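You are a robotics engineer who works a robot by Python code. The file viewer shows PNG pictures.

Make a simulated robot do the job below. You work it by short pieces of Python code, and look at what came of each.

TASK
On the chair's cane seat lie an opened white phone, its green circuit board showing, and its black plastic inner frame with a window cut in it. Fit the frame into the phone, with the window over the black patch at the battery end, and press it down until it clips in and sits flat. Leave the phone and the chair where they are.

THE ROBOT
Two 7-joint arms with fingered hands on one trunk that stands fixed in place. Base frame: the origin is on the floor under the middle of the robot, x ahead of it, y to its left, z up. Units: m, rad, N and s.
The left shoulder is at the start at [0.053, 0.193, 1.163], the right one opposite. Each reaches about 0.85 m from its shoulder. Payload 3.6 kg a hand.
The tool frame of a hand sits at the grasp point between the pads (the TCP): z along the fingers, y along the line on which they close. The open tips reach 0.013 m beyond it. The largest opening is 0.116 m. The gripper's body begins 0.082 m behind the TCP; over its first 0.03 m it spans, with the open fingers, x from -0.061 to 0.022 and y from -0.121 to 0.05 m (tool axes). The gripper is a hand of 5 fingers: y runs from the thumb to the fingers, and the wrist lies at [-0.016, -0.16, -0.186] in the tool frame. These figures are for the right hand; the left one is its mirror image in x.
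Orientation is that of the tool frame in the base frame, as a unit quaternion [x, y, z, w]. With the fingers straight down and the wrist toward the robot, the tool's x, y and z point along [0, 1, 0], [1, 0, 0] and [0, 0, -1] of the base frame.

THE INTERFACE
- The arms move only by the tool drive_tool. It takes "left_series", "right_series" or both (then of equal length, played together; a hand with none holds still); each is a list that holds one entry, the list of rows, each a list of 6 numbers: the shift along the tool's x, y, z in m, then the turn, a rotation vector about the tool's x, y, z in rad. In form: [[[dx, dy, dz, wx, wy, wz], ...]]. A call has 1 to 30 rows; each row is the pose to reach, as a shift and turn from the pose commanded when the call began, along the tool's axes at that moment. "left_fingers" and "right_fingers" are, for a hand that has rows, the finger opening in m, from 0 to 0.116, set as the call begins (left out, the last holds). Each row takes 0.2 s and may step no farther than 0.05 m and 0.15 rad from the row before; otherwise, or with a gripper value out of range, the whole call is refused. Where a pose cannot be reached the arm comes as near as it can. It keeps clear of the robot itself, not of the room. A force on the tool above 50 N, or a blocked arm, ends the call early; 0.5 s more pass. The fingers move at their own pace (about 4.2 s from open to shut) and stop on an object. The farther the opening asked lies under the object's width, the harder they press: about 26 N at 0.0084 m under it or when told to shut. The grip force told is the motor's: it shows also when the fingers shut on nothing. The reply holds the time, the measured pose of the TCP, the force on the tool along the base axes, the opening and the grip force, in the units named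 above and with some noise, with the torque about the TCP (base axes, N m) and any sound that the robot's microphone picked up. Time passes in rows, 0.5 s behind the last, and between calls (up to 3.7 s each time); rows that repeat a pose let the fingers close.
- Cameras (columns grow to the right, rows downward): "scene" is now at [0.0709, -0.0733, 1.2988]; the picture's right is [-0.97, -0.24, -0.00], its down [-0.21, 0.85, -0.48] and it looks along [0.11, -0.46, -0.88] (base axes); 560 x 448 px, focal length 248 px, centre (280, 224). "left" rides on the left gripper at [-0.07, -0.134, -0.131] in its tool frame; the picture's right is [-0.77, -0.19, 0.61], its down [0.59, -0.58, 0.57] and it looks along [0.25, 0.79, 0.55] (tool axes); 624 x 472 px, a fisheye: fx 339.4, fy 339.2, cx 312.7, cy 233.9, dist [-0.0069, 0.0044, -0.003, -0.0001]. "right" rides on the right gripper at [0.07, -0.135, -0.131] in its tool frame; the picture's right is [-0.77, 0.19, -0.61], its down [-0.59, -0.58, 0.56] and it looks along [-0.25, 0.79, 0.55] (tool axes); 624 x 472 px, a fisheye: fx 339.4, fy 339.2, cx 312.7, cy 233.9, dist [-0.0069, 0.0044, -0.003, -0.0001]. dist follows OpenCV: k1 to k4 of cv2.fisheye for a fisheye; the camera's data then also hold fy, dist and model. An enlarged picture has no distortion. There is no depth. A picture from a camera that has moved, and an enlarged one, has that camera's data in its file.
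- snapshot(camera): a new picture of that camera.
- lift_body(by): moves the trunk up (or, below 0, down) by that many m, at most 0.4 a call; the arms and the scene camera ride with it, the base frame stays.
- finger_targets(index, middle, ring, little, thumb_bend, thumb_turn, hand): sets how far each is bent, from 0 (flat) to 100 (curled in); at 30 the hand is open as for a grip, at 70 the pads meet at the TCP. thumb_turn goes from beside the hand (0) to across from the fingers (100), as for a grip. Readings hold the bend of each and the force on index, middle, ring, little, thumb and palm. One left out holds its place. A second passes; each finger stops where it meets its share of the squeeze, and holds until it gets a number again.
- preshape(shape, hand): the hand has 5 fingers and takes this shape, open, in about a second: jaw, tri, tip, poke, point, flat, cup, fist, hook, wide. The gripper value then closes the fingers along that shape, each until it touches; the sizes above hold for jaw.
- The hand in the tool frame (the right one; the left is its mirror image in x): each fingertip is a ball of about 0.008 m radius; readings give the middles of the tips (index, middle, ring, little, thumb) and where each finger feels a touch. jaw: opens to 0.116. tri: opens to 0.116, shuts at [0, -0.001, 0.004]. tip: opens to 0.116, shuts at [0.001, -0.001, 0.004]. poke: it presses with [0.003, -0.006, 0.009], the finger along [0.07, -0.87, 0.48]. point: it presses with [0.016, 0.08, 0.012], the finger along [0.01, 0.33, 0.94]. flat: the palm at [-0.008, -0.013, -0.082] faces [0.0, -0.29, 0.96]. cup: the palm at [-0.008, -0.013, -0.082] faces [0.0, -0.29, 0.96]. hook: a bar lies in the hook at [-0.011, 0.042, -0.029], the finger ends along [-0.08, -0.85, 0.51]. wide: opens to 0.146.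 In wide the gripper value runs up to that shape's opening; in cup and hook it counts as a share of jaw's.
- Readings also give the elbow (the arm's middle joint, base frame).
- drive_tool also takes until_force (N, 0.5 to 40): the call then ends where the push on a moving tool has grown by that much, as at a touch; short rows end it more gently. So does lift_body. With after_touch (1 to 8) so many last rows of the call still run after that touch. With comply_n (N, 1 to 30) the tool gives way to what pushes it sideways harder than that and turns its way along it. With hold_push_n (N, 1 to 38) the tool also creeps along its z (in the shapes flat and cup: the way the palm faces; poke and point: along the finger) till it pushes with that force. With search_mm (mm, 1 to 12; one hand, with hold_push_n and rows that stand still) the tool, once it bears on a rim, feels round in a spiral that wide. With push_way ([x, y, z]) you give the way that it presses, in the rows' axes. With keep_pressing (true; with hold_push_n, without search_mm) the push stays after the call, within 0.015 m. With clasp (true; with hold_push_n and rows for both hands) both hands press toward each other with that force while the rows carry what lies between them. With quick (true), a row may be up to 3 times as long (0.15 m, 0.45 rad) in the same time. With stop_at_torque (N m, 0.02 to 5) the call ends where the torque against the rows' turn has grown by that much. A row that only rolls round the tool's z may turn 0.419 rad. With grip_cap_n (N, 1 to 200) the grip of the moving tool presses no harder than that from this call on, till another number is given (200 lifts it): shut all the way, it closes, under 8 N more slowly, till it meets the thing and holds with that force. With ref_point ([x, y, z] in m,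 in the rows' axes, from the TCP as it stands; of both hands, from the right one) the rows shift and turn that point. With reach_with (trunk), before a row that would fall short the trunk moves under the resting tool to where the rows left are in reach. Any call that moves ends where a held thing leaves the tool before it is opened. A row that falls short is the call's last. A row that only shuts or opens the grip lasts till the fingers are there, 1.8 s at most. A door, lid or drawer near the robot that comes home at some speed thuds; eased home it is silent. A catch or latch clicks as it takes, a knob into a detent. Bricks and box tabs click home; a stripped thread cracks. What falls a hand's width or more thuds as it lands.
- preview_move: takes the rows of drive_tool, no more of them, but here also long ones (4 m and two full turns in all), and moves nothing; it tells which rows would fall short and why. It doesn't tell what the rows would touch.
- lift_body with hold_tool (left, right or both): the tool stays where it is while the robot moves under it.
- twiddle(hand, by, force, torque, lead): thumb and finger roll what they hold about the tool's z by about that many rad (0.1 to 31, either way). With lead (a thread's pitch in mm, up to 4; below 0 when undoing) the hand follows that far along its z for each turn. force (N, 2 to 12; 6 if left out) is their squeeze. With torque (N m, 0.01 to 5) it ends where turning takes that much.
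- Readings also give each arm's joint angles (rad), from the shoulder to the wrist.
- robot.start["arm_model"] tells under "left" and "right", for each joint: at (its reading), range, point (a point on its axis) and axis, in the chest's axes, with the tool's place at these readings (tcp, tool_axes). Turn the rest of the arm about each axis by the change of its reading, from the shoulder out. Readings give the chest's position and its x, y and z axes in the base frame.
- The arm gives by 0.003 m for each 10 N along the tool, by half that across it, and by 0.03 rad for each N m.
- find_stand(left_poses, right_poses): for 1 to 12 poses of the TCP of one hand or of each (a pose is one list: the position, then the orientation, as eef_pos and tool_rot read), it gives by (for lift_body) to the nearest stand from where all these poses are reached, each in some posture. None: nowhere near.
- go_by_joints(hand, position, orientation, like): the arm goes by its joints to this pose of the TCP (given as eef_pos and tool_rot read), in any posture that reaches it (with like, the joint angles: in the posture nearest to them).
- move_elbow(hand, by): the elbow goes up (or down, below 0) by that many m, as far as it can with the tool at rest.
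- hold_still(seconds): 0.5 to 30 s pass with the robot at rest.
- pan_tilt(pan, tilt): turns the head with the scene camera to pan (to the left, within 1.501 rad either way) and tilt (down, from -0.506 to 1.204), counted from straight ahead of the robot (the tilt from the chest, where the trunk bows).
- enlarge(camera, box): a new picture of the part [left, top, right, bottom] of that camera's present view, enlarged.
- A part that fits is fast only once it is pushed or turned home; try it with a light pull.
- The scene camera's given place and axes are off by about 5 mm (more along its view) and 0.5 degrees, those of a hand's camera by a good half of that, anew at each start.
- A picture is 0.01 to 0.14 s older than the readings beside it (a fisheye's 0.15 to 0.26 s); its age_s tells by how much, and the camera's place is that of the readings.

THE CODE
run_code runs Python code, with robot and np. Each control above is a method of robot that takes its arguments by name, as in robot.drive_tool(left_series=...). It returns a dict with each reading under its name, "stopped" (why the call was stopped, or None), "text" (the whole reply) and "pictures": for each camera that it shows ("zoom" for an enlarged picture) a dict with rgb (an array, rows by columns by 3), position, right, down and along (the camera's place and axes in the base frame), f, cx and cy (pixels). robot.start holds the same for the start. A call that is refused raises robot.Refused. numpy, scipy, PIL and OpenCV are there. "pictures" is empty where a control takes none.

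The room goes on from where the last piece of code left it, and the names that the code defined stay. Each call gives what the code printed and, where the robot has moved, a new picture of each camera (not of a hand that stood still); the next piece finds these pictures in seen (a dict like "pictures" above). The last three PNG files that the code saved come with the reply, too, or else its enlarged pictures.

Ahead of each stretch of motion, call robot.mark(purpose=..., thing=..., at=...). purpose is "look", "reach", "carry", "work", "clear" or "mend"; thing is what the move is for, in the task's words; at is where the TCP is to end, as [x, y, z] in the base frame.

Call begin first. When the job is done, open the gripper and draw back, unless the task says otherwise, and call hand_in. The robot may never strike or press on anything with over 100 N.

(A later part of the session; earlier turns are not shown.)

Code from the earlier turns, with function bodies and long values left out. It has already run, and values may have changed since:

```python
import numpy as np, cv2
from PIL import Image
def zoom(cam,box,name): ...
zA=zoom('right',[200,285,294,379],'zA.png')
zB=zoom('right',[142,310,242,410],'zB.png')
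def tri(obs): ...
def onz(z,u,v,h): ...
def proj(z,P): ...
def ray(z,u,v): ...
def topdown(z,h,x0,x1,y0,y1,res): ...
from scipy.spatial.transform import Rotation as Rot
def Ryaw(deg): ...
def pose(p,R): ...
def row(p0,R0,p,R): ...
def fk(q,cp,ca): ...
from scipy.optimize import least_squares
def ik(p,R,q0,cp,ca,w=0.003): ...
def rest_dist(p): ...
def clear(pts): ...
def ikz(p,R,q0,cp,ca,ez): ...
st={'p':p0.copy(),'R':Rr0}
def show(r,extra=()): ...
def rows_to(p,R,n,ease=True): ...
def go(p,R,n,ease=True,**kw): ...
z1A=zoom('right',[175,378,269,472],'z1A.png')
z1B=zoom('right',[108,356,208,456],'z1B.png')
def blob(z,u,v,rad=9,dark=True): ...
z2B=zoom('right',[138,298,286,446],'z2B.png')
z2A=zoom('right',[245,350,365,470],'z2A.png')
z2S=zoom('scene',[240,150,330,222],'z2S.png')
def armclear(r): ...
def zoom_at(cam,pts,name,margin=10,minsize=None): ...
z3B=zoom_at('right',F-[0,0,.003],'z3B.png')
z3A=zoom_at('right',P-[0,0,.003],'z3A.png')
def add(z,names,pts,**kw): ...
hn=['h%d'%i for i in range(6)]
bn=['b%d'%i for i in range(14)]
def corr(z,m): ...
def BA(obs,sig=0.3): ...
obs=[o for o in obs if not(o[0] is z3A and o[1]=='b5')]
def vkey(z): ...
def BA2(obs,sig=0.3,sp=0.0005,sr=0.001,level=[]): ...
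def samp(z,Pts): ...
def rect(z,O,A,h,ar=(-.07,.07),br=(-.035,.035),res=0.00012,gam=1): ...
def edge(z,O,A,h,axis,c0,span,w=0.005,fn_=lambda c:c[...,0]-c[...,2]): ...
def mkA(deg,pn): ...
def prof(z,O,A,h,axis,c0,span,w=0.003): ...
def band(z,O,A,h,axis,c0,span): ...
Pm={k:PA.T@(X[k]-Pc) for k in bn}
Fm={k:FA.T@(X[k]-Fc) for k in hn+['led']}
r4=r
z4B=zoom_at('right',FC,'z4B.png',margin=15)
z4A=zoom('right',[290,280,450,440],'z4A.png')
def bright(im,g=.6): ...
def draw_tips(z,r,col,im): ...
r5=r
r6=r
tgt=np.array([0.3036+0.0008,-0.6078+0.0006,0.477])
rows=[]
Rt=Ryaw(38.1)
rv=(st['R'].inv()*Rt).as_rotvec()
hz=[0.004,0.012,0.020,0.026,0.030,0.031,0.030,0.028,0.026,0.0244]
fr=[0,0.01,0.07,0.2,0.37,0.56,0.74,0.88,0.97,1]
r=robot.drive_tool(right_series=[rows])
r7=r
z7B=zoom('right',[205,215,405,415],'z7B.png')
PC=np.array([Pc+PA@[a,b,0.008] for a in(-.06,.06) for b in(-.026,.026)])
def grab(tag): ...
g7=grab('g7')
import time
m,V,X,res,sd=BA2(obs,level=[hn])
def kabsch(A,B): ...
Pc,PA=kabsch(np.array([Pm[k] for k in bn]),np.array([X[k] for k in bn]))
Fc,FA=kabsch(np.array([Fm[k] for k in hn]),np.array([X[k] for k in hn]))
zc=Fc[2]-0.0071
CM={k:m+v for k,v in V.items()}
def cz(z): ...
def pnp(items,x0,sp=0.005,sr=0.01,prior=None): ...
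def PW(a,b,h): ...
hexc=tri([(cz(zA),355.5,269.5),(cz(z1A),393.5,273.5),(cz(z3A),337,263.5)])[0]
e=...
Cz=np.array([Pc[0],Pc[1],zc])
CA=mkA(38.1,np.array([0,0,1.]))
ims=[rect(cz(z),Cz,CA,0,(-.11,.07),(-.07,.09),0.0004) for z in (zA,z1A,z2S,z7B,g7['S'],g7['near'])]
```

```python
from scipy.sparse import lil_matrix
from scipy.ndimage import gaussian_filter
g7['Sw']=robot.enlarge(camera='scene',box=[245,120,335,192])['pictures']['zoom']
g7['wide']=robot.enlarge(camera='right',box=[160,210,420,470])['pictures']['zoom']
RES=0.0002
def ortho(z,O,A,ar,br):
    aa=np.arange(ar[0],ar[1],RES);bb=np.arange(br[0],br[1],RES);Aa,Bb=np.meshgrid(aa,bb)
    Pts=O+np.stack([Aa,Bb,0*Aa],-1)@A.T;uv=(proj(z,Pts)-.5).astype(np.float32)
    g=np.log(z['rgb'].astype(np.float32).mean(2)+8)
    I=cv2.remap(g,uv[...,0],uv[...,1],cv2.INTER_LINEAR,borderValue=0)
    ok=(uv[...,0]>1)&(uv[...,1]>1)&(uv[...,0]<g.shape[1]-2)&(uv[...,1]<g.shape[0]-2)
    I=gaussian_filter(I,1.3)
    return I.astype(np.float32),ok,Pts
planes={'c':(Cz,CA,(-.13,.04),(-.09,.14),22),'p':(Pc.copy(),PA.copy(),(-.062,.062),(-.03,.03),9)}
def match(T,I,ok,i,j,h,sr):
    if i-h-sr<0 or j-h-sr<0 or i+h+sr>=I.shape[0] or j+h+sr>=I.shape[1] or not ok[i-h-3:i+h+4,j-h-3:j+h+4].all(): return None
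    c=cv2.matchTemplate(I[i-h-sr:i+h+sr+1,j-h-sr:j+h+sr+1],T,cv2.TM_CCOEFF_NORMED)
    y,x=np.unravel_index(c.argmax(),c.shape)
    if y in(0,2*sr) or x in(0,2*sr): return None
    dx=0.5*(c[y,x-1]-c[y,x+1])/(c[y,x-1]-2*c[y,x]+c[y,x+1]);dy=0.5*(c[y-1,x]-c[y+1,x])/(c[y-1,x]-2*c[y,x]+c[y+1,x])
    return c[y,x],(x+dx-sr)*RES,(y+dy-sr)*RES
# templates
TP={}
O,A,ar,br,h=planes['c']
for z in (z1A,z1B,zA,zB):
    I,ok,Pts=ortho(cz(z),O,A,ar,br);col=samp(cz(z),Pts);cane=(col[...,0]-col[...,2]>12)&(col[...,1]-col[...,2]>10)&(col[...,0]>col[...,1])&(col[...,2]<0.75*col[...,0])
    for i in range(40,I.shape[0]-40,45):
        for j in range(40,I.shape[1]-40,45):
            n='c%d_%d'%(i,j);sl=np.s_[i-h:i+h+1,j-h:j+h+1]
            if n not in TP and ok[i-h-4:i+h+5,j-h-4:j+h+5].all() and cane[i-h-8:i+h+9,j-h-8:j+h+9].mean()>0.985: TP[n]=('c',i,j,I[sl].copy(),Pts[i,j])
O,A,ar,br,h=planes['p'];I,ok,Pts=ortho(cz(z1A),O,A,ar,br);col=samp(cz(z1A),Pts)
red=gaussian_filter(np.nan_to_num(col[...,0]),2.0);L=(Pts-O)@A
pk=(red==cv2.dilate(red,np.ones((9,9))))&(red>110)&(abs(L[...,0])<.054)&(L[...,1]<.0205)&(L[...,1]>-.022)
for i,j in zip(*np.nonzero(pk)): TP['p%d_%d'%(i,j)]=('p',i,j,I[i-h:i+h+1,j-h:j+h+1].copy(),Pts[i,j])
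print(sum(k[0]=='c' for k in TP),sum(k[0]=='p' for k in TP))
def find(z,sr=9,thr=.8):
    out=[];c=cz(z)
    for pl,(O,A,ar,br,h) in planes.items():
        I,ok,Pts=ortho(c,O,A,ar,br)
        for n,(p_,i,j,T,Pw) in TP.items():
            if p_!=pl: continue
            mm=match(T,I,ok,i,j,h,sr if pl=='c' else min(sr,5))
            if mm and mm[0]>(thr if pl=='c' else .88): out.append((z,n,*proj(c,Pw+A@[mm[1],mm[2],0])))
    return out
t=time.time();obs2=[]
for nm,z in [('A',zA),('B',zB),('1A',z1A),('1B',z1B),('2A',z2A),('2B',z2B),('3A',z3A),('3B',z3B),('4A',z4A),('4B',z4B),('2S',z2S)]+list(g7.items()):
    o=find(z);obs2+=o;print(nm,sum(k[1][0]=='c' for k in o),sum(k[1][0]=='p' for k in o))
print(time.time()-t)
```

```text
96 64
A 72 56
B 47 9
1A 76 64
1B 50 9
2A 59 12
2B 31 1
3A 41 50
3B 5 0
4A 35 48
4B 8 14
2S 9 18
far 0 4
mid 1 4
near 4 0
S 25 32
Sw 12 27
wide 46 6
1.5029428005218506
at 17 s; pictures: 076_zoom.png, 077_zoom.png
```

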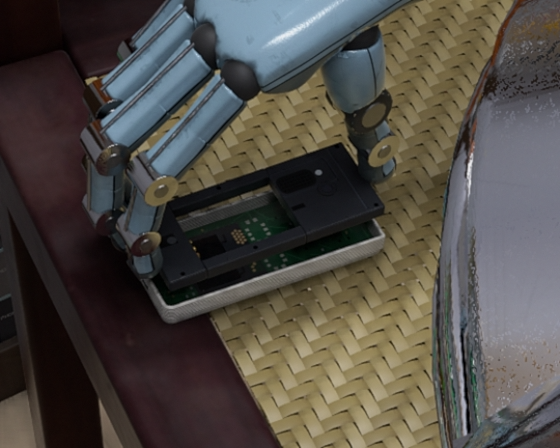

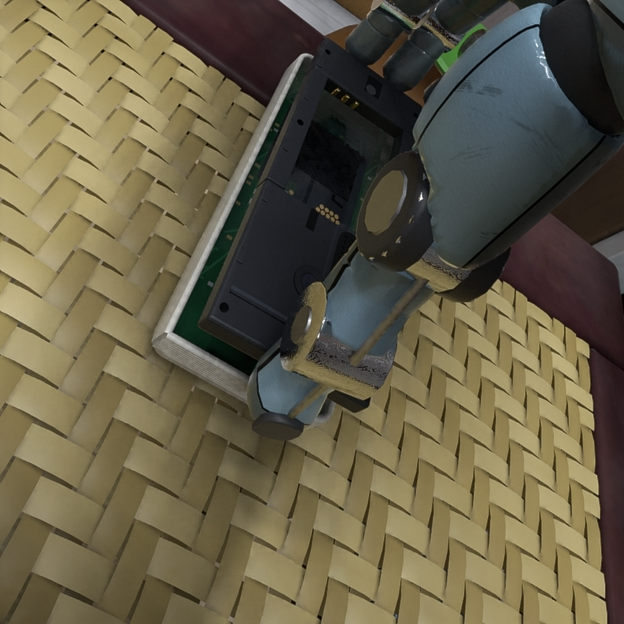

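```python
allobs=obs+obs2
from collections import Counter
cnt={}
for z,n,u,v in allobs: cnt.setdefault(n,set()).add(vkey(z))
allobs=[o for o in allobs if len(cnt[o[1]])>=3]
names=sorted({o[1] for o in allobs});ix={n:i for i,n in enumerate(names)}
vk=list(CM);vi={k:i for i,k in enumerate(vk)};nv=len(vk);isS=np.array([k[2]>1.0 for k in vk]);print(vk,isS)
X0=np.array([TP[n][4] if n in TP else X[n] for n in names])
groups={}
for z,n,u,v in allobs: g=groups.setdefault(id(z),[z,[],[],[]]);g[1].append(ix[n]);g[2].append([u,v]);g[3].append((0.00012 if n[0]=='c' else 0.00006)*z['f']/np.linalg.norm(X0[ix[n]]-z['position']))
lv=[ix[n] for n in hn]
def fBA(x):
    mh=x[:6];ms=x[6:12];Vv=x[12:12+6*nv].reshape(-1,6);Xx=x[12+6*nv:].reshape(-1,3)
    res=[((proj(corr(z,Vv[vi[vkey(z)]]),Xx[ii])-uv)/np.array(sg)[:,None]).ravel() for z,ii,uv,sg in groups.values()]
    dv=(Vv-np.where(isS[:,None],ms,mh))/([.0005]*3+[.0012]*3)
    return np.r_[np.concatenate(res),mh/([.003]*3+[.005]*3),ms/([.006]*3+[.009]*3),dv.ravel(),(Xx[lv,2]-Xx[lv,2].mean())/.0001]
x0=np.r_[m,CM[vkey(g7['S'])],np.concatenate([CM[k] for k in vk]),X0.ravel()]
t=time.time()
def GN(f,x0,nrob,it=6):
    x=x0.copy()
    for _ in range(it):
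        r0=f(x);J=np.stack([(f(x+1e-6*e)-r0)/1e-6 for e in np.eye(len(x))],1)
        w=np.ones(len(r0));w[:nrob]=1/(1+(r0[:nrob]/1.5)**2)
        Hh=J.T@(J*w[:,None]);x-=np.linalg.solve(Hh,J.T@(w*r0))
    return x,f(x),np.linalg.inv(Hh)
x,rr,cov=GN(fBA,x0,2*len(allobs));print(time.time()-t,x[:12])
for k in vk: CM[k]=x[12+6*vi[k]:18+6*vi[k]].copy();print(CM[k])
mh=x[:6].copy();ms=x[6:12].copy()
XX=dict(zip(names,x[12+6*nv:].reshape(-1,3)))
k=0
for z,ii,uv,sg in groups.values(): print(len(ii),np.median(abs(rr[k:k+2*len(ii)])).round(2),end='; ');k+=2*len(ii)
Pc,PA=kabsch(np.array([Pm[k] for k in bn if k in XX]),np.array([XX[k] for k in bn if k in XX]));print(Pc,PA)
cpts=np.array([v for k,v in XX.items() if k[0]=='c']);print('cane',np.linalg.lstsq(np.c_[cpts[:,:2]-Pc[:2],np.ones(len(cpts))],cpts[:,2],rcond=None)[0])
Hs=np.array([XX['h%d'%i] for i in range(4)]);print(np.linalg.norm(Hs[0]-Hs[3]),np.linalg.norm(Hs[0]-Hs[1]),Hs.mean(0))
segs={'near':(0,-.059,(-.018,-.002)),'near2':(0,-.059,(.002,.018)),'far':(0,.059,(-.016,-.012)),'far2':(0,.059,(0,.015)),'L1':(1,.025,(-.05,-.03)),'L2':(1,.025,(.03,.05)),'R1':(1,-.025,(-.05,-.03)),'R2':(1,-.025,(.03,.05))}
for h in (0.0076,0.008):
  print(h)
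  for z in (zA,z1A,z2A,z3A,z4A,z2S):
    out={}
    for k,a in segs.items():
        try: out[k]=band(cz(z),Pc,PA,h,*a)
        except Exception as e: out[k]=None
    print(out)
```

```text
[(np.float64(0.0261), np.float64(-0.4785), np.float64(0.8463)), (np.float64(0.0765), np.float64(-0.5956), np.float64(0.6367)), (np.float64(0.077), np.float64(-0.5966), np.float64(0.8975)), (np.float64(0.077), np.float64(-0.5954), np.float64(0.7071)), (np.float64(0.0772), np.float64(-0.5988), np.float64(0.5941)), (np.float64(0.1552), np.float64(-0.6348), np.float64(0.6077)), (np.float64(0.1931), np.float64(-0.0716), np.float64(1.0271)), (np.float64(0.1535), np.float64(-0.0721), np.float64(1.1028))] [False False False False False False  True  True]
2.902409553527832 [ 0.0029  0.0009  0.0023  0.0012  0.0006  0.0005 -0.0025 -0.0004  0.001
  0.0039  0.0059 -0.0013]
[ 0.0032  0.0008  0.002  -0.0003  0.0019  0.0012]
[ 0.0036  0.0004  0.0026 -0.0007 -0.0028 -0.0004]
[0.0028 0.0005 0.0029 0.0015 0.     0.0024]
[ 0.0022  0.0014  0.0019  0.0016  0.0022 -0.0003]
[0.0028 0.0008 0.0016 0.0031 0.0018 0.0005]
[ 0.003   0.0012  0.0026  0.0021  0.0008 -0.0002]
[-0.0025 -0.0005  0.0009  0.004   0.0059 -0.001 ]
[-0.0025 -0.0003  0.0011  0.004   0.0059 -0.0016]
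56 0.52; 55 0.57; 39 0.65; 11 0.45; 135 0.18; 134 0.22; 80 0.37; 103 0.17; 27 0.18; 95 0.19; 27 0.25; 3 0.3; 5 0.95; 3 1.17; 56 0.23; 38 0.28; 48 0.54; [ 0.3027 -0.6076  0.4446] [[ 0.787  -0.6169 -0.0114]
 [ 0.6169  0.787  -0.0032]
 [ 0.0109 -0.0045  0.9999]]
cane [ 0.0007 -0.0013  0.4384]
0.10392387312832879 0.042562078538010244 [ 0.2203 -0.555   0.4458]
0.0076
{'near': (-59.82, -58.08), 'near2': (-59.8, -58.04), 'far': (58.24, 59.94), 'far2': (58.32, 59.86), 'L1': (24.04, 25.76), 'L2': (24.0, 25.76), 'R1': (-25.96, -24.2), 'R2': (-26.02, -24.2)}
{'near': (-59.88, -58.12), 'near2': (-59.86, -58.1), 'far': (58.22, 59.94), 'far2': (58.28, 59.98), 'L1': (23.98, 25.72), 'L2': (23.96, 25.68), 'R1': (-26.0, -24.38), 'R2': (-26.1, -24.38)}
code19:9: RuntimeWarning: All-NaN slice encountered
  return t,np.nanmedian(samp(z,O+L@A.T),0)
{'near': (-59.94, -58.2), 'near2': None, 'far': None, 'far2': (59.2, 61.06), 'L1': (23.84, 25.38), 'L2': (27.76, 27.98), 'R1': (-25.98, -24.16), 'R2': (-26.02, -24.22)}
{'near': (-60.08, -58.22), 'near2': (-60.02, -58.14), 'far': None, 'far2': (61.82, 62.0), 'L1': (24.06, 25.84), 'L2': (26.86, 27.78), 'R1': (-25.96, -23.96), 'R2': (-26.08, -24.04)}
{'near': (-60.24, -58.2), 'near2': (-60.18, -58.08), 'far': (57.56, 59.96), 'far2': (59.28, 61.58), 'L1': (24.02, 25.72), 'L2': (26.98, 27.98), 'R1': (-25.94, -24.1), 'R2': (-26.04, -23.78)}
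{'near': (-59.76, -58.14), 'near2': (-59.82, -58.14), 'far': (58.3, 59.94), 'far2': (58.2, 60.0), 'L1': (23.88, 25.78), 'L2': (23.92, 25.54), 'R1': (-23.42, -22.26), 'R2': (-26.16, -24.18)}
0.008
{'near': (-59.9, -58.16), 'near2': (-59.86, -58.12), 'far': (58.04, 59.74), 'far2': (58.14, 59.66), 'L1': (24.28, 26.02), 'L2': (24.26, 26.02), 'R1': (-25.66, -23.92), 'R2': (-25.72, -23.92)}
{'near': (-59.98, -58.22), 'near2': (-59.94, -58.18), 'far': (58.02, 59.74), 'far2': (58.1, 59.78), 'L1': (24.1, 25.82), 'L2': (24.06, 25.76), 'R1': (-25.84, -24.24), 'R2': (-25.94, -24.28)}
{'near': (-60.1, -58.36), 'near2': None, 'far': None, 'far2': (58.86, 60.88), 'L1': (24.04, 26.06), 'L2': (27.88, 27.98), 'R1': (-25.72, -23.9), 'R2': (-25.76, -23.96)}
{'near': (-60.3, -58.44), 'near2': (-60.24, -58.36), 'far': None, 'far2': (61.42, 62.0), 'L1': (24.32, 26.08), 'L2': (27.06, 27.98), 'R1': (-25.6, -23.6), 'R2': (-25.7, -23.68)}
{'near': (-60.54, -58.5), 'near2': (-60.46, -58.4), 'far': (56.94, 59.3), 'far2': (57.84, 60.38), 'L1': (24.34, 26.04), 'L2': (27.4, 27.98), 'R1': (-25.48, -23.64), 'R2': (-25.58, -23.32)}
{'near': (-59.6, -57.98), 'near2': (-59.64, -57.96), 'far': (58.4, 60.04), 'far2': (58.3, 60.12), 'L1': (24.22, 25.96), 'L2': (24.22, 25.84), 'R1': (-23.1, -22.02), 'R2': (-26.06, -23.86)}
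at 17 s; pictures: none, as the robot has not moved
```

```python
Pc=Pc+PA@[0.00007,-0.00013,0]
Fo=Hs.mean(0);fa=(Hs[0]+Hs[1]-Hs[2]-Hs[3]);fa/=np.linalg.norm(fa);fb=(Hs[0]+Hs[3]-Hs[1]-Hs[2]);fb-=fa*(fb@fa);fb/=np.linalg.norm(fb);FA=np.stack([fa,fb,np.cross(fa,fb)],1)
print({k:(1000*FA.T@(XX[k]-Fo)).round(2) for k in hn+['led']})
rowsI=[]
for z in (zB,z1B,z2B,z4B):
    ims=[]
    for ar,br in [((-.060,-.048),(.016,.028)),((.050,.062),(.016,.028)),((-.060,-.048),(-.028,-.016)),((.050,.062),(-.028,-.016))]:
        im=rect(cz(z),Fo,FA,0,ar,br,0.00004,gam=.55)[:300,:300].copy()
        a_=-.056 if ar[0]<0 else .0595;b_=.0238*np.sign(br[0])
        im[::6,int((a_-ar[0])/.00004)]=(255,0,0);im[int((br[1]-b_)/.00004),::6]=(255,0,0);ims.append(im)
    rowsI.append(np.hstack(ims))
Image.fromarray(np.vstack(rowsI)).save('c.png')
```

```text
{'h0': array([51.99, 21.28,  0.01]), 'h1': array([ 51.95, -21.28,  -0.01]), 'h2': array([-52.01, -21.27,   0.01]), 'h3': array([-51.93,  21.27,  -0.01]), 'h4': array([13.45, 21.01,  0.04]), 'h5': array([ 13.47, -21.  ,  -0.02]), 'led': array([-35.7 ,  -9.35,   0.17])}
at 17 s; pictures: c.png
```

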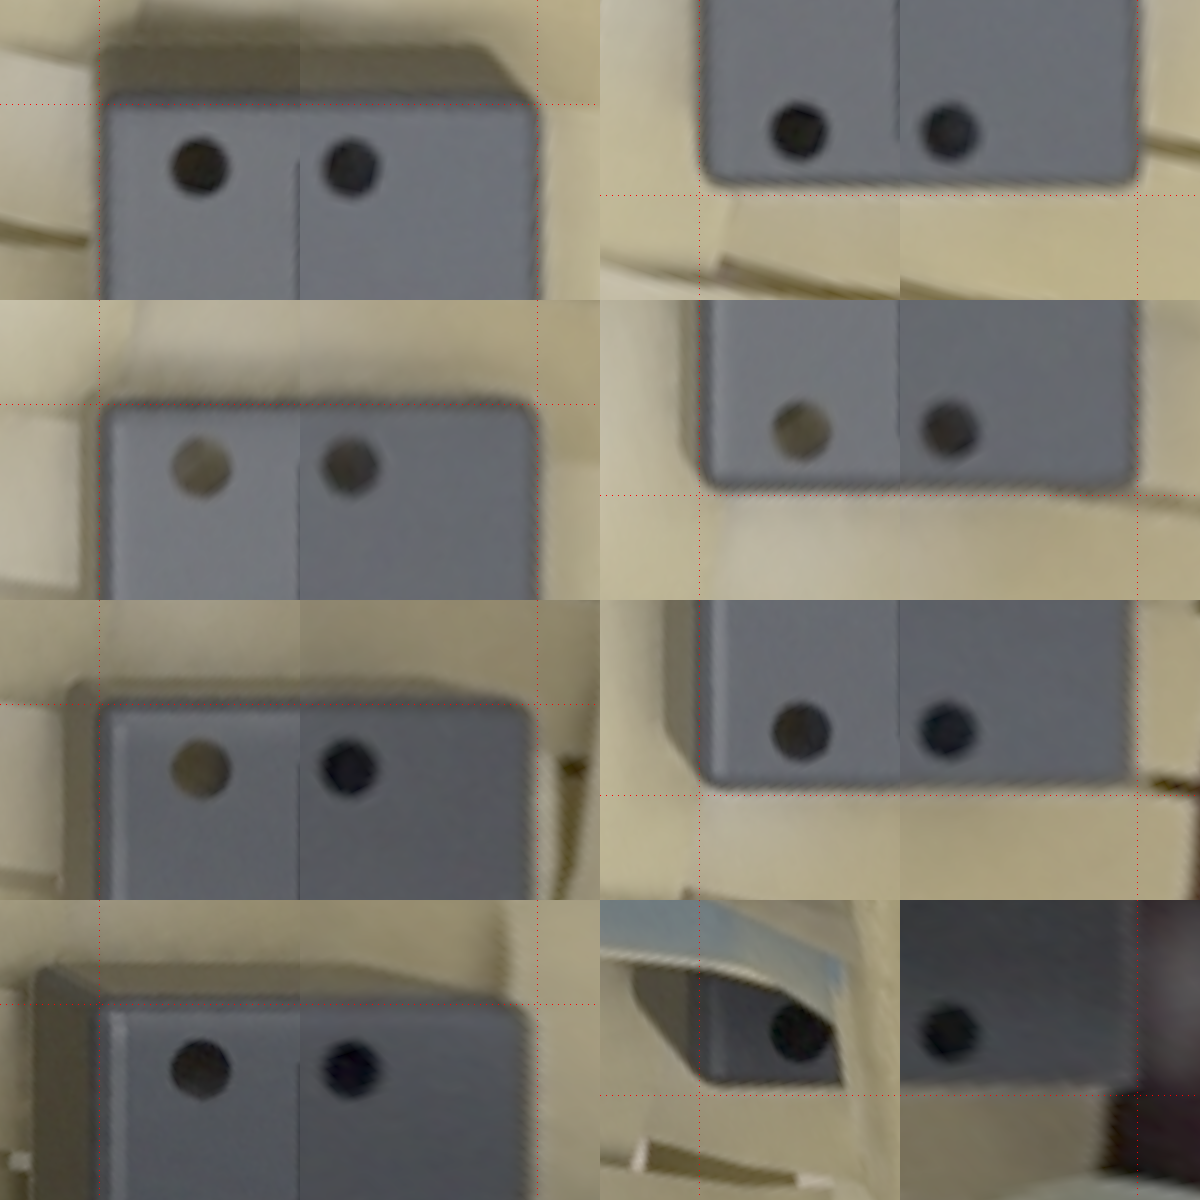

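```python
Fm={'h0':[51.97,21.28,0],'h1':[51.97,-21.28,0],'h2':[-51.97,-21.28,0],'h3':[-51.97,21.28,0],'h4':[13.46,21,0],'h5':[13.46,-21,0],'led':[-35.7,-9.35,.17]}
Fm={k:(np.array(v)-[1.97,0,-6.4])/1000 for k,v in Fm.items()}   # origin: middle of the underside
def fpose(x): return Pc+PA@(x[:3]+[0,0,0.0084]),PA@Rot.from_rotvec(x[3:]).as_matrix()   # relative to rim top
def fitframe(fo,x0):
    def f(x):
        O,A=fpose(x);return np.concatenate([(proj(cz(z),O+A@Fm[n])-[u,v])*np.linalg.norm(O-z['position'])/z['f']/0.00006 for z,n,u,v in fo])
    so=least_squares(f,x0,x_scale=.001,loss='soft_l1');sd=np.sqrt(np.diag(np.linalg.inv(so.jac.T@so.jac)))
    print('a,b,h mm',(so.x[:3]*1000).round(2),'roll,pitch,yaw deg',np.degrees(so.x[3:]).round(2),'sd',(sd[:3]*1000).round(2),'res mm',(so.fun*.06).round(2))
    return so.x
fo=[]
for z,L,rad in [(g7['far'],{'h0':(264,84),'h4':(177,305)},15),(g7['mid'],{'h3':(168,524)},21),(g7['S'],{'h0':(171.5,289.5),'h2':(402.5,98.5),'h3':(461.5,185.5),'h4':(280,249.5),'h5':(225,160.5)},6)]:
    for n,p in L.items(): fo.append((z,n,*blob(z,*p,rad=rad)))
fo.append((g7['S'],'led',*blob(g7['S'],375,137,rad=9,dark=False)))
x7=fitframe(fo,np.array([0,0,.01,0,0,0.]))
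def corners(x):
    Rm=Rot.from_rotvec(x[3:]);return np.array([(x[:3]+Rm.apply([a,b,0])-[a,b,0])*1000 for a in(.05775,-.05775) for b in(.0237,-.0237)]).round(2)
print(corners(x7))
O,A=fpose(x7);Rq=Rot.from_quat(r7['right_tool_rot']);print('in tool',Rq.inv().apply(O-r7['right_eef_pos']),Rq.inv().as_matrix()@A)
```

```text
a,b,h mm [-1.29 -1.16  9.75] roll,pitch,yaw deg [-0.9   1.23  0.48] sd [0.03 0.04 0.04] res mm [ 0.38 -0.01  0.43 -0.03  0.55  0.03  0.02  0.09  0.06 -0.02  0.06  0.05
  0.01  0.09 -0.06 -0.    0.03  0.06]
[[-1.51 -0.69  8.13]
 [-1.1  -0.68  8.88]
 [-1.48 -1.64 10.62]
 [-1.07 -1.63 11.36]]
in tool [-0.0008 -0.0033  0.0119] [[ 0.0062  0.9999  0.0159]
 [ 1.     -0.0063  0.006 ]
 [ 0.0061  0.0159 -0.9999]]
at 17 s; pictures: none, as the robot has not moved
```

```python
XT={k:v for k,v in XX.items() if k in TP}
def grab(tag=None):
    o={}
    for k,b in [('far',[245,222,349,326]),('mid',[212,275,316,379]),('near',[198,326,318,446]),('wide',[160,210,420,470]),('wl',[120,200,290,370]),('wr',[280,320,430,470])]:
        o[k]=robot.enlarge(camera='right',box=b)['pictures']['zoom']
    o['S']=robot.enlarge(camera='scene',box=[256,133,316,181])['pictures']['zoom']
    if tag:
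        Image.fromarray(np.hstack([bright(o[k]['rgb']) for k in('far','mid','near')])).save(tag+'h.png')
        Image.fromarray(cv2.resize(bright(o['S']['rgb']),None,fx=2,fy=2,interpolation=cv2.INTER_CUBIC)).save(tag+'s.png')
    return o
def locate(zs,prior):
    key=vkey(zs[0]);CM[key]=prior.copy()
    for sr in (11,5):
        items=[]
        for z in zs:
            o=[k for k in find(z,sr=sr) if k[1] in XT]
            if o: items.append((z,np.array([XT[k[1]] for k in o]),np.array([k[2:] for k in o]),np.array([.00012 if k[1][0]=='c' else .00007 for k in o])))
        def f(x): return np.r_[np.concatenate([((proj(corr(z,x),Pw)-uv)*(np.linalg.norm(Pw-z['position'],axis=1)/z['f']/sg)[:,None]).ravel() for z,Pw,uv,sg in items]),(x-prior)/([.0007]*3+[.002]*3)]
        so=least_squares(f,CM[key],x_scale=.001,loss='soft_l1');CM[key]=so.x
    sg=np.repeat(np.concatenate([i[3] for i in items]),2);e=so.fun[:-6]*sg*1000
    print('  located: cane',(sg>1e-4).sum()//2,np.median(abs(e[sg>1e-4])).round(3),'board',(sg<1e-4).sum()//2,np.median(e[sg<1e-4].reshape(-1,2),0).round(3) if (sg<1e-4).any() else None,(so.x-prior))
CMS=CM[vkey(g7['S'])].copy()
def hole(z,O,A,n,sr=0.002):
    c=cz(z);res=0.00008;k=int((sr+.0018)/res);t=np.arange(-k,k+1)*res;Aa,Bb=np.meshgrid(t,t)
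    I=np.nan_to_num(samp(c,O+(Fm[n]+np.stack([Aa,Bb,0*Aa],-1))@A.T).mean(2),nan=30).astype(np.float32)
    rr_,hh=(.0018,.0024) if n=='led' else (.00115,.0016)
    kk=int(hh/res);tt=np.arange(-kk,kk+1)*res;T=gaussian_filter((np.hypot(*np.meshgrid(tt,tt))<rr_).astype(np.float32),2)*(1 if n=='led' else -1)
    cc=cv2.matchTemplate(I,T,cv2.TM_CCOEFF_NORMED);y,x=np.unravel_index(cc.argmax(),cc.shape)
    if cc.max()<.8 or min(y,x)==0 or max(y,x)==len(cc)-1: return None
    dx=0.5*(cc[y,x-1]-cc[y,x+1])/(cc[y,x-1]-2*cc[y,x]+cc[y,x+1]);dy=0.5*(cc[y-1,x]-cc[y+1,x])/(cc[y-1,x]-2*cc[y,x]+cc[y+1,x])
    return proj(c,O+A@(Fm[n]+np.array([x+dx-(k-kk),y+dy-(k-kk),0])*res))
def camT(z):
    c=cz(z);return c['position'],np.stack([c['right'],c['down'],c['along']],1)
def tox(O,A): return np.r_[PA.T@(O-Pc)-[0,0,.0084],Rot.from_matrix(PA.T@A).as_rotvec()]
O,A=fpose(x7);cp_,cR=camT(g7['far']);inhand=[cR.T@(O-cp_),cR.T@A]
def measure(tag,x0=None):
    g=grab(tag);locate([g[k] for k in g if k!='S'],mh);locate([g['S']],CMS)
    cp_,cR=camT(g['far'])
    x=tox(cp_+cR@inhand[0],cR@inhand[1]) if x0 is None else x0
    O,A=fpose(x);fo=[]
    for k,ns in [('far',['h0','h1','h4']),('mid',['h3']),('S',hn+['led'])]:
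        for n in ns:
            uv=hole(g[k],O,A,n)
            if uv is not None: fo.append((g[k],n,*uv))
    print([o[1] for o in fo]);x=fitframe(fo,x);print(corners(x))
    O,A=fpose(x);print('moved in hand mm',((cR.T@(O-cp_)-inhand[0])*1000).round(2));inhand[:]=[cR.T@(O-cp_),cR.T@A]
    return g,x
r=robot.hold_still(seconds=0.5);show(r,['right_fingertips']);r8=r
g8,x8=measure('g8')
```

```text
stopped None
time_s 17.8
right_eef_pos [0.3044, -0.6067, 0.4748]
right_tool_rot [0.437, 0.9, -0.003, 0.001]
right_force [0.0, 0.3, -0.3]
right_wrist_torque [-0.01, 0.0, 0.02]
right_width 0.1147
right_gripper_force 8.1
right_finger forces [3.3, 1.6, 0.0, 0.0, 5.2, 0.0]
right_elbow [0.0742, -0.4619, 0.7532]
right_fingertips [[0.0093, 0.0607, 0.0058], [-0.0101, 0.0619, 0.0043], [-0.0269, 0.0574, -0.001], [-0.0434, 0.0599, -0.0171], [-0.0001, -0.0668, 0.0035]]
  * left_mean force [-0.08, 0.28, 0.07]
  * right_mean force [0.08, -0.17, -0.11]
  * right_touch [[0.0087, 0.0559, 0.0076], [-0.0097, 0.0562, 0.007], None, None, [0.0003, -0.0595, 0.0056]]
  located: cane 83 0.082 board 12 [ 0.026 -0.004] [ 0.0006  0.0012  0.0007  0.0013  0.0003 -0.0002]
  located: cane 19 0.035 board 32 [-0.008  0.   ] [-0.0001 -0.0002 -0.0003 -0.0003  0.0002 -0.0001]
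['h0', 'h4', 'h3', 'h0', 'h2', 'h3', 'h4', 'h5', 'led']
a,b,h mm [-1.4  -1.88  9.36] roll,pitch,yaw deg [-0.84  1.21  0.5 ] sd [0.03 0.04 0.05] res mm [ 0.08  0.03  0.07  0.01  0.08 -0.03  0.09  0.06 -0.04 -0.01  0.09  0.1
  0.1   0.   -0.04 -0.04  0.02  0.08]
[[-1.62 -1.39  7.79]
 [-1.2  -1.39  8.48]
 [-1.59 -2.38 10.23]
 [-1.17 -2.37 10.92]]
moved in hand mm [-0.34  0.08  0.11]
at 18 s; pictures: scene, g8h.png, g8s.png
```

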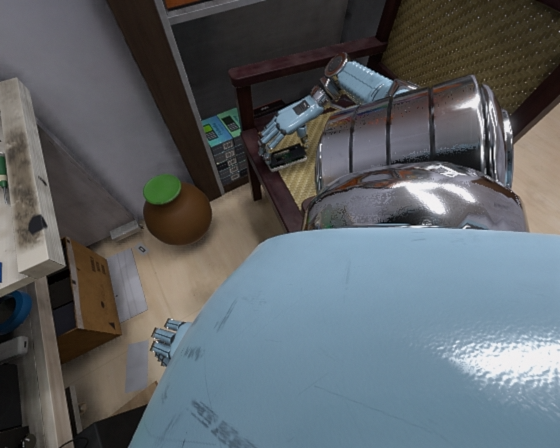

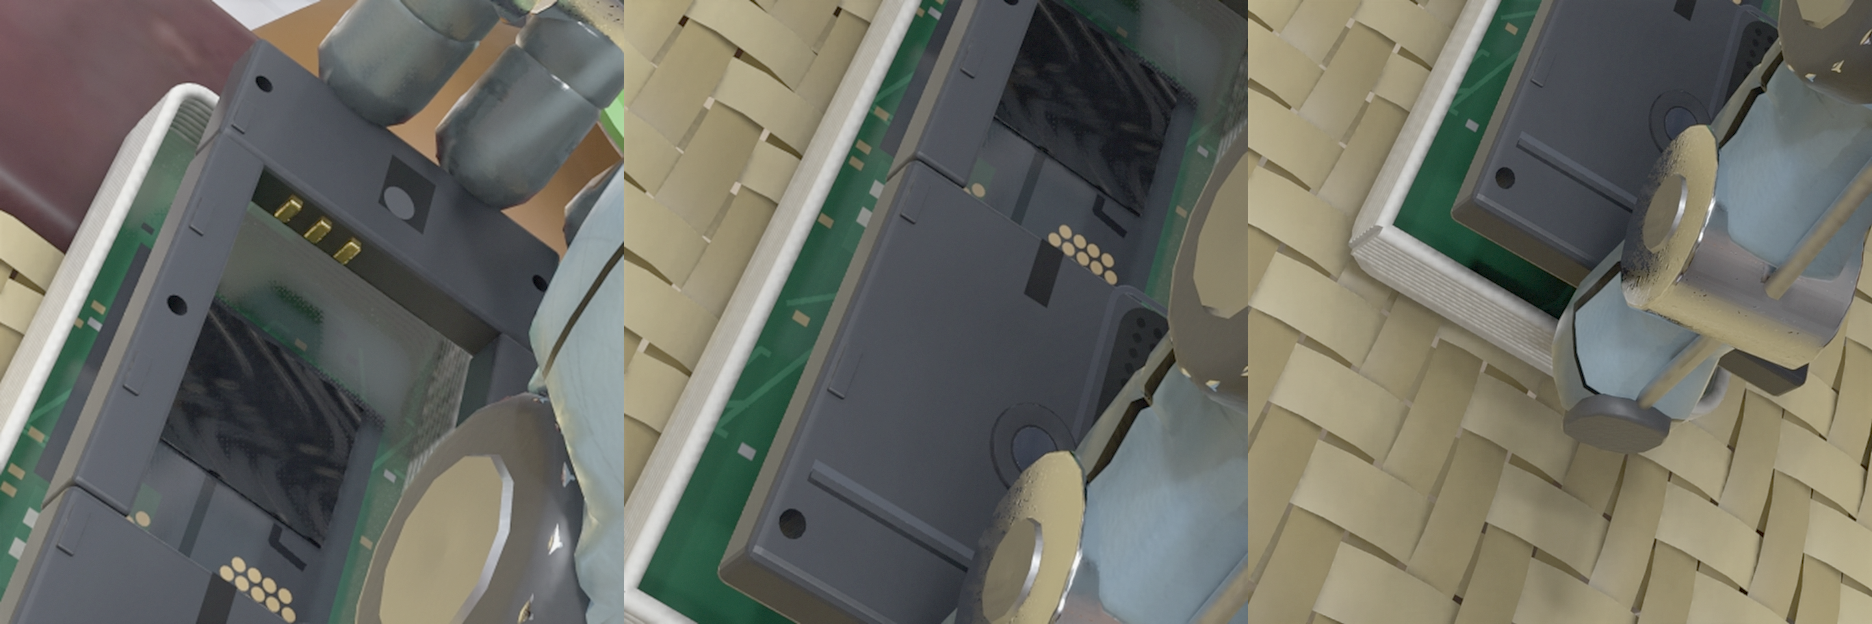

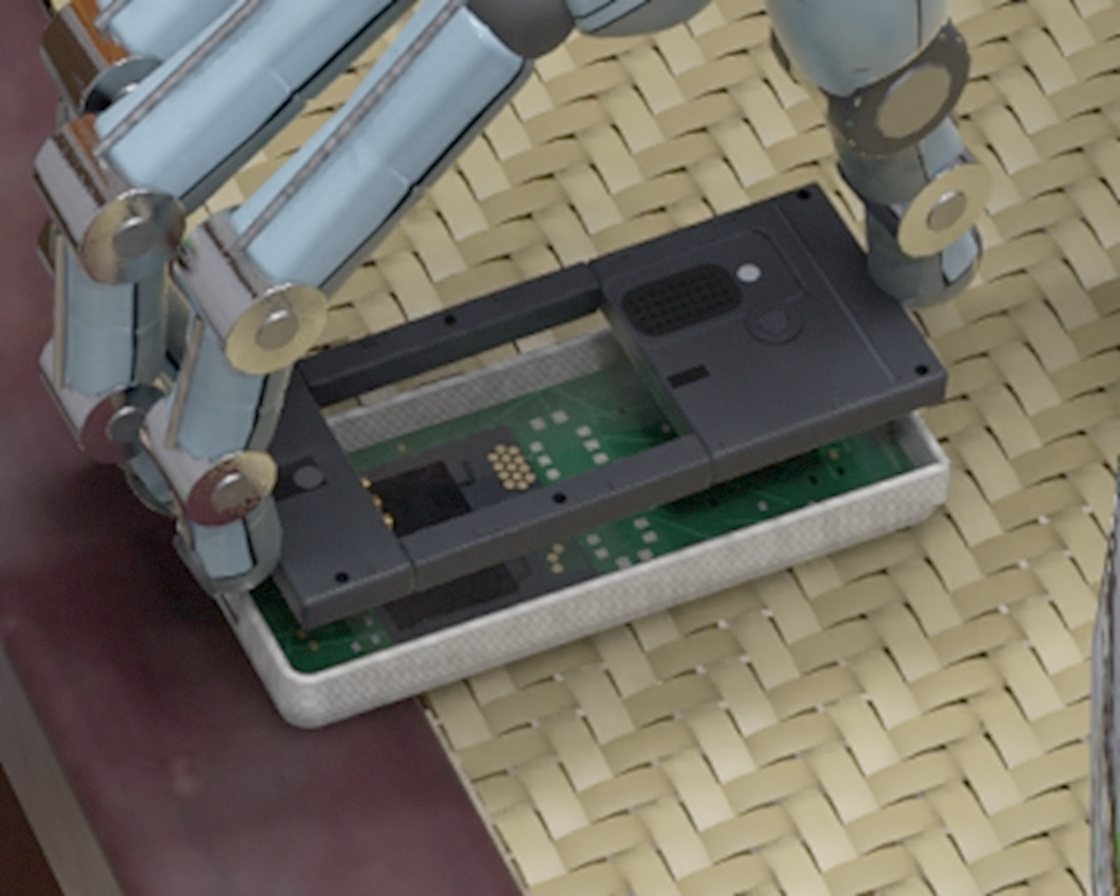

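```python
def delta(x,xt,r):
    O,A=fpose(x);Ot,At=fpose(xt);Rq=Rot.from_quat(r['right_tool_rot']);p=np.array(r['right_eef_pos'])
    D=At@A.T;pn_=Ot+D@(p-O)
    return np.r_[Rq.inv().apply(pn_-p),Rq.inv().apply(Rot.from_matrix(D).as_rotvec())]
d=delta(x8,np.array([0,0,.0022,0,0,0]),r8);print(d)
r=robot.drive_tool(right_series=[[[float(v) for v in d*k] for k in (.3,.65,.9,1,1)]]);show(r,['right_fingertips']);r9=r
g9,x9=measure('g9')
```

```text
[ 0.0017  0.0013  0.007  -0.0211  0.0147  0.0085]
stopped None
time_s 19.4
right_eef_pos [0.3056, -0.604, 0.4681]
right_tool_rot [0.441, 0.897, 0.007, -0.003]
right_force [-0.1, -0.9, 0.4]
right_wrist_torque [0.02, 0.01, -0.02]
right_width 0.1147
right_gripper_force 7.6
right_finger forces [3.3, 1.6, 0.0, 0.0, 5.1, 0.0]
right_elbow [0.0815, -0.4604, 0.7481]
right_fingertips [[0.0093, 0.0607, 0.0058], [-0.0101, 0.0619, 0.0043], [-0.0269, 0.0574, -0.001], [-0.0434, 0.0599, -0.0171], [-0.0001, -0.0668, 0.0035]]
  * right_touch [[0.0094, 0.0564, 0.0063], [-0.0094, 0.0558, 0.0071], None, None, [-0.0006, -0.0602, 0.0064]]
  * right joints allow a turn about the tool's z of [0.873, -0.175]
  located: cane 85 0.085 board 50 [ 0.007 -0.011] [-0.0012  0.0007  0.0002  0.0018 -0.0008 -0.0003]
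  located: cane 21 0.063 board 26 [-0.003  0.004] [ 0.     -0.0001 -0.0006 -0.0003  0.     -0.0002]
['h0', 'h4', 'h3', 'h0', 'h2', 'h3', 'h4', 'h5', 'led']
a,b,h mm [ 0.76 -0.19  2.49] roll,pitch,yaw deg [-0.07  0.19  0.07] sd [0.03 0.04 0.05] res mm [ 0.1   0.02  0.1   0.01  0.22 -0.04  0.18  0.04 -0.02 -0.01  0.03  0.13
  0.15  0.03  0.01 -0.03 -0.01  0.09]
[[ 0.73 -0.12  2.27]
 [ 0.79 -0.12  2.33]
 [ 0.74 -0.25  2.64]
 [ 0.79 -0.25  2.71]]
moved in hand mm [0.06 0.02 0.24]
at 19 s; pictures: scene, right, g9h.png, g9s.png
```

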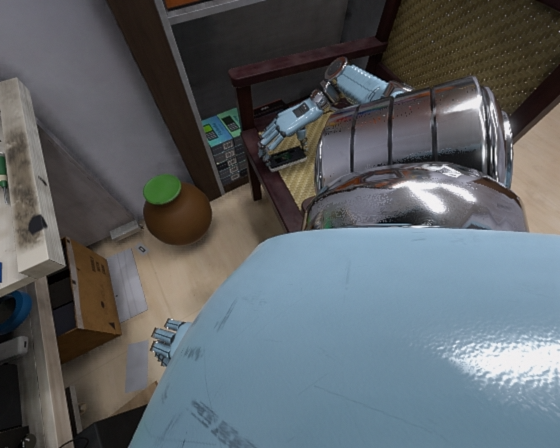

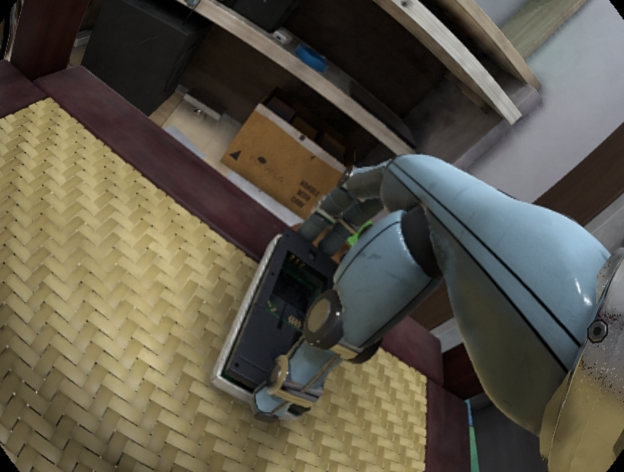

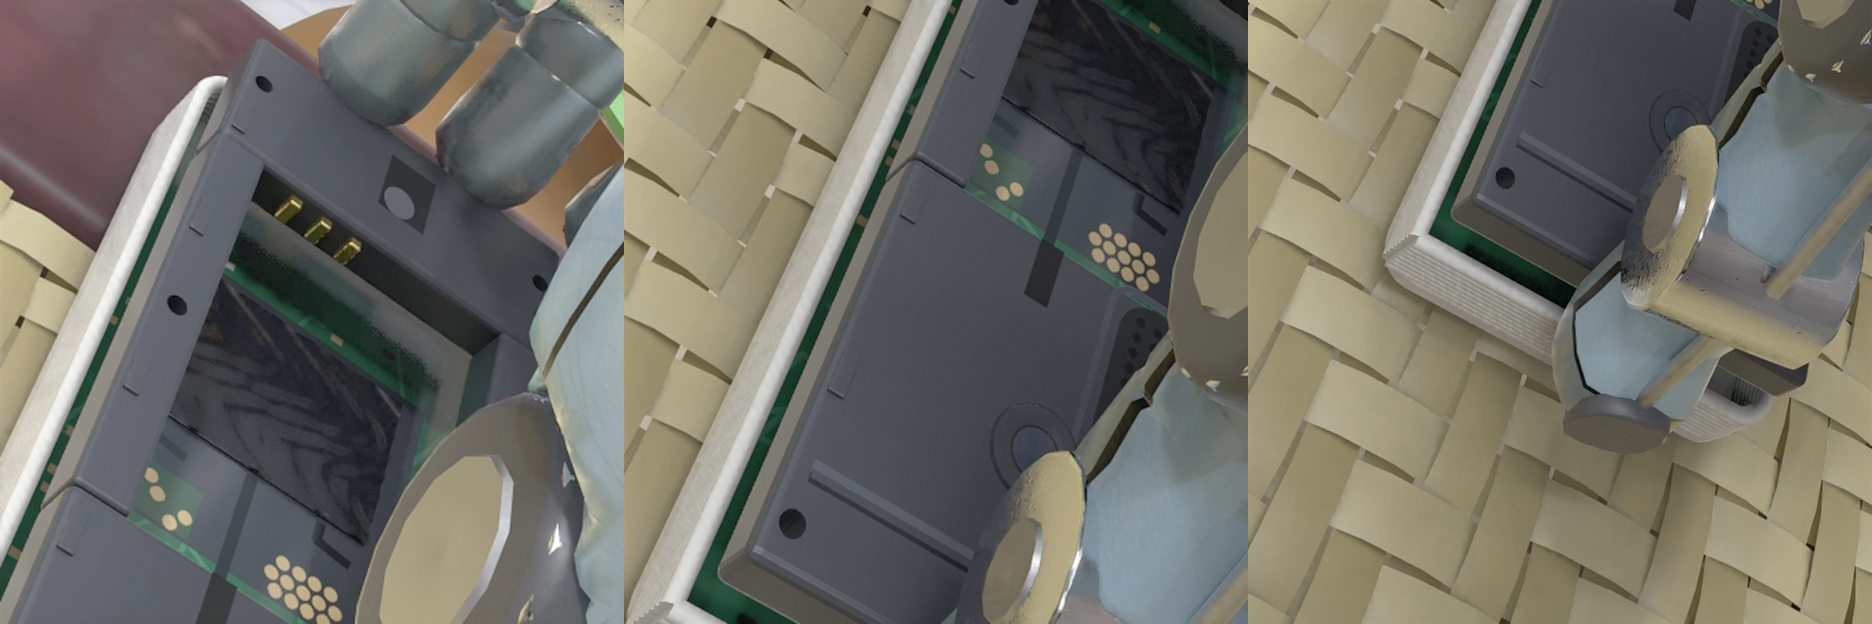

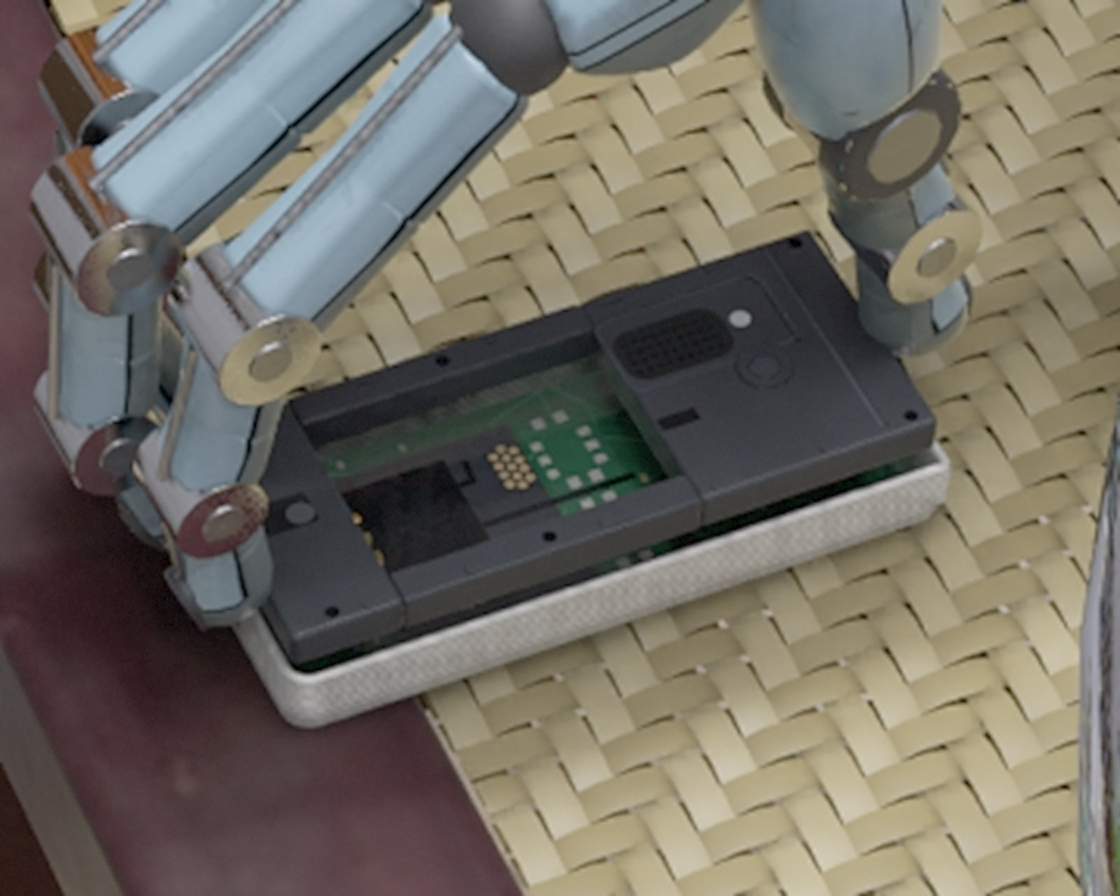

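```python
d=delta(x9,np.array([0,0,.0004,0,0,0]),r9);print(d)
r=robot.drive_tool(right_series=[[[float(v) for v in d*k] for k in (.55,1,1)]]);show(r,['right_fingertips']);r10=r
g10,x10=measure('g10')
```

```text
[ 0.0001 -0.0008  0.0021 -0.0033  0.0013  0.0011]
stopped None
time_s 20.2
right_eef_pos [0.3049, -0.6057, 0.467]
right_tool_rot [0.444, 0.896, 0.012, -0.003]
right_force [0.3, -0.6, -1.1]
right_wrist_torque [0.01, 0.0, -0.01]
right_width 0.1146
right_gripper_force 8.3
right_finger forces [3.5, 1.6, 0.0, 0.0, 5.4, 0.0]
right_elbow [0.082, -0.4592, 0.7477]
right_fingertips [[0.0093, 0.0607, 0.0058], [-0.0101, 0.0619, 0.0043], [-0.0269, 0.0574, -0.001], [-0.0434, 0.0599, -0.0171], [-0.0001, -0.0668, 0.0035]]
  * right_touch [[0.0086, 0.0568, 0.0076], [-0.0094, 0.0557, 0.0072], None, None, [-0.0001, -0.0606, 0.0058]]
  * right joints allow a turn about the tool's z of [0.873, -0.175]
  located: cane 94 0.088 board 47 [ 0.005 -0.014] [-0.0011  0.0006  0.0008  0.0028 -0.0001  0.0004]
  located: cane 23 0.069 board 26 [-0.001  0.009] [ 0.0001 -0.0002 -0.0005 -0.0004 -0.0001  0.0001]
['h0', 'h4', 'h3', 'h0', 'h2', 'h3', 'h4', 'h5', 'led']
a,b,h mm [0.92 0.61 0.99] roll,pitch,yaw deg [ 0.27 -0.28 -0.45] sd [0.04 0.05 0.05] res mm [ 0.23  0.04  0.2   0.    0.22 -0.04  0.13  0.07 -0.08 -0.    0.1   0.17
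  0.16  0.03  0.01 -0.05  0.    0.07]
[[1.1  0.16 1.38]
 [0.73 0.16 1.16]
 [1.11 1.06 0.82]
 [0.74 1.06 0.6 ]]
moved in hand mm [ 0.1  -0.03 -0.36]
at 20 s; pictures: scene, g10h.png, g10s.png
```

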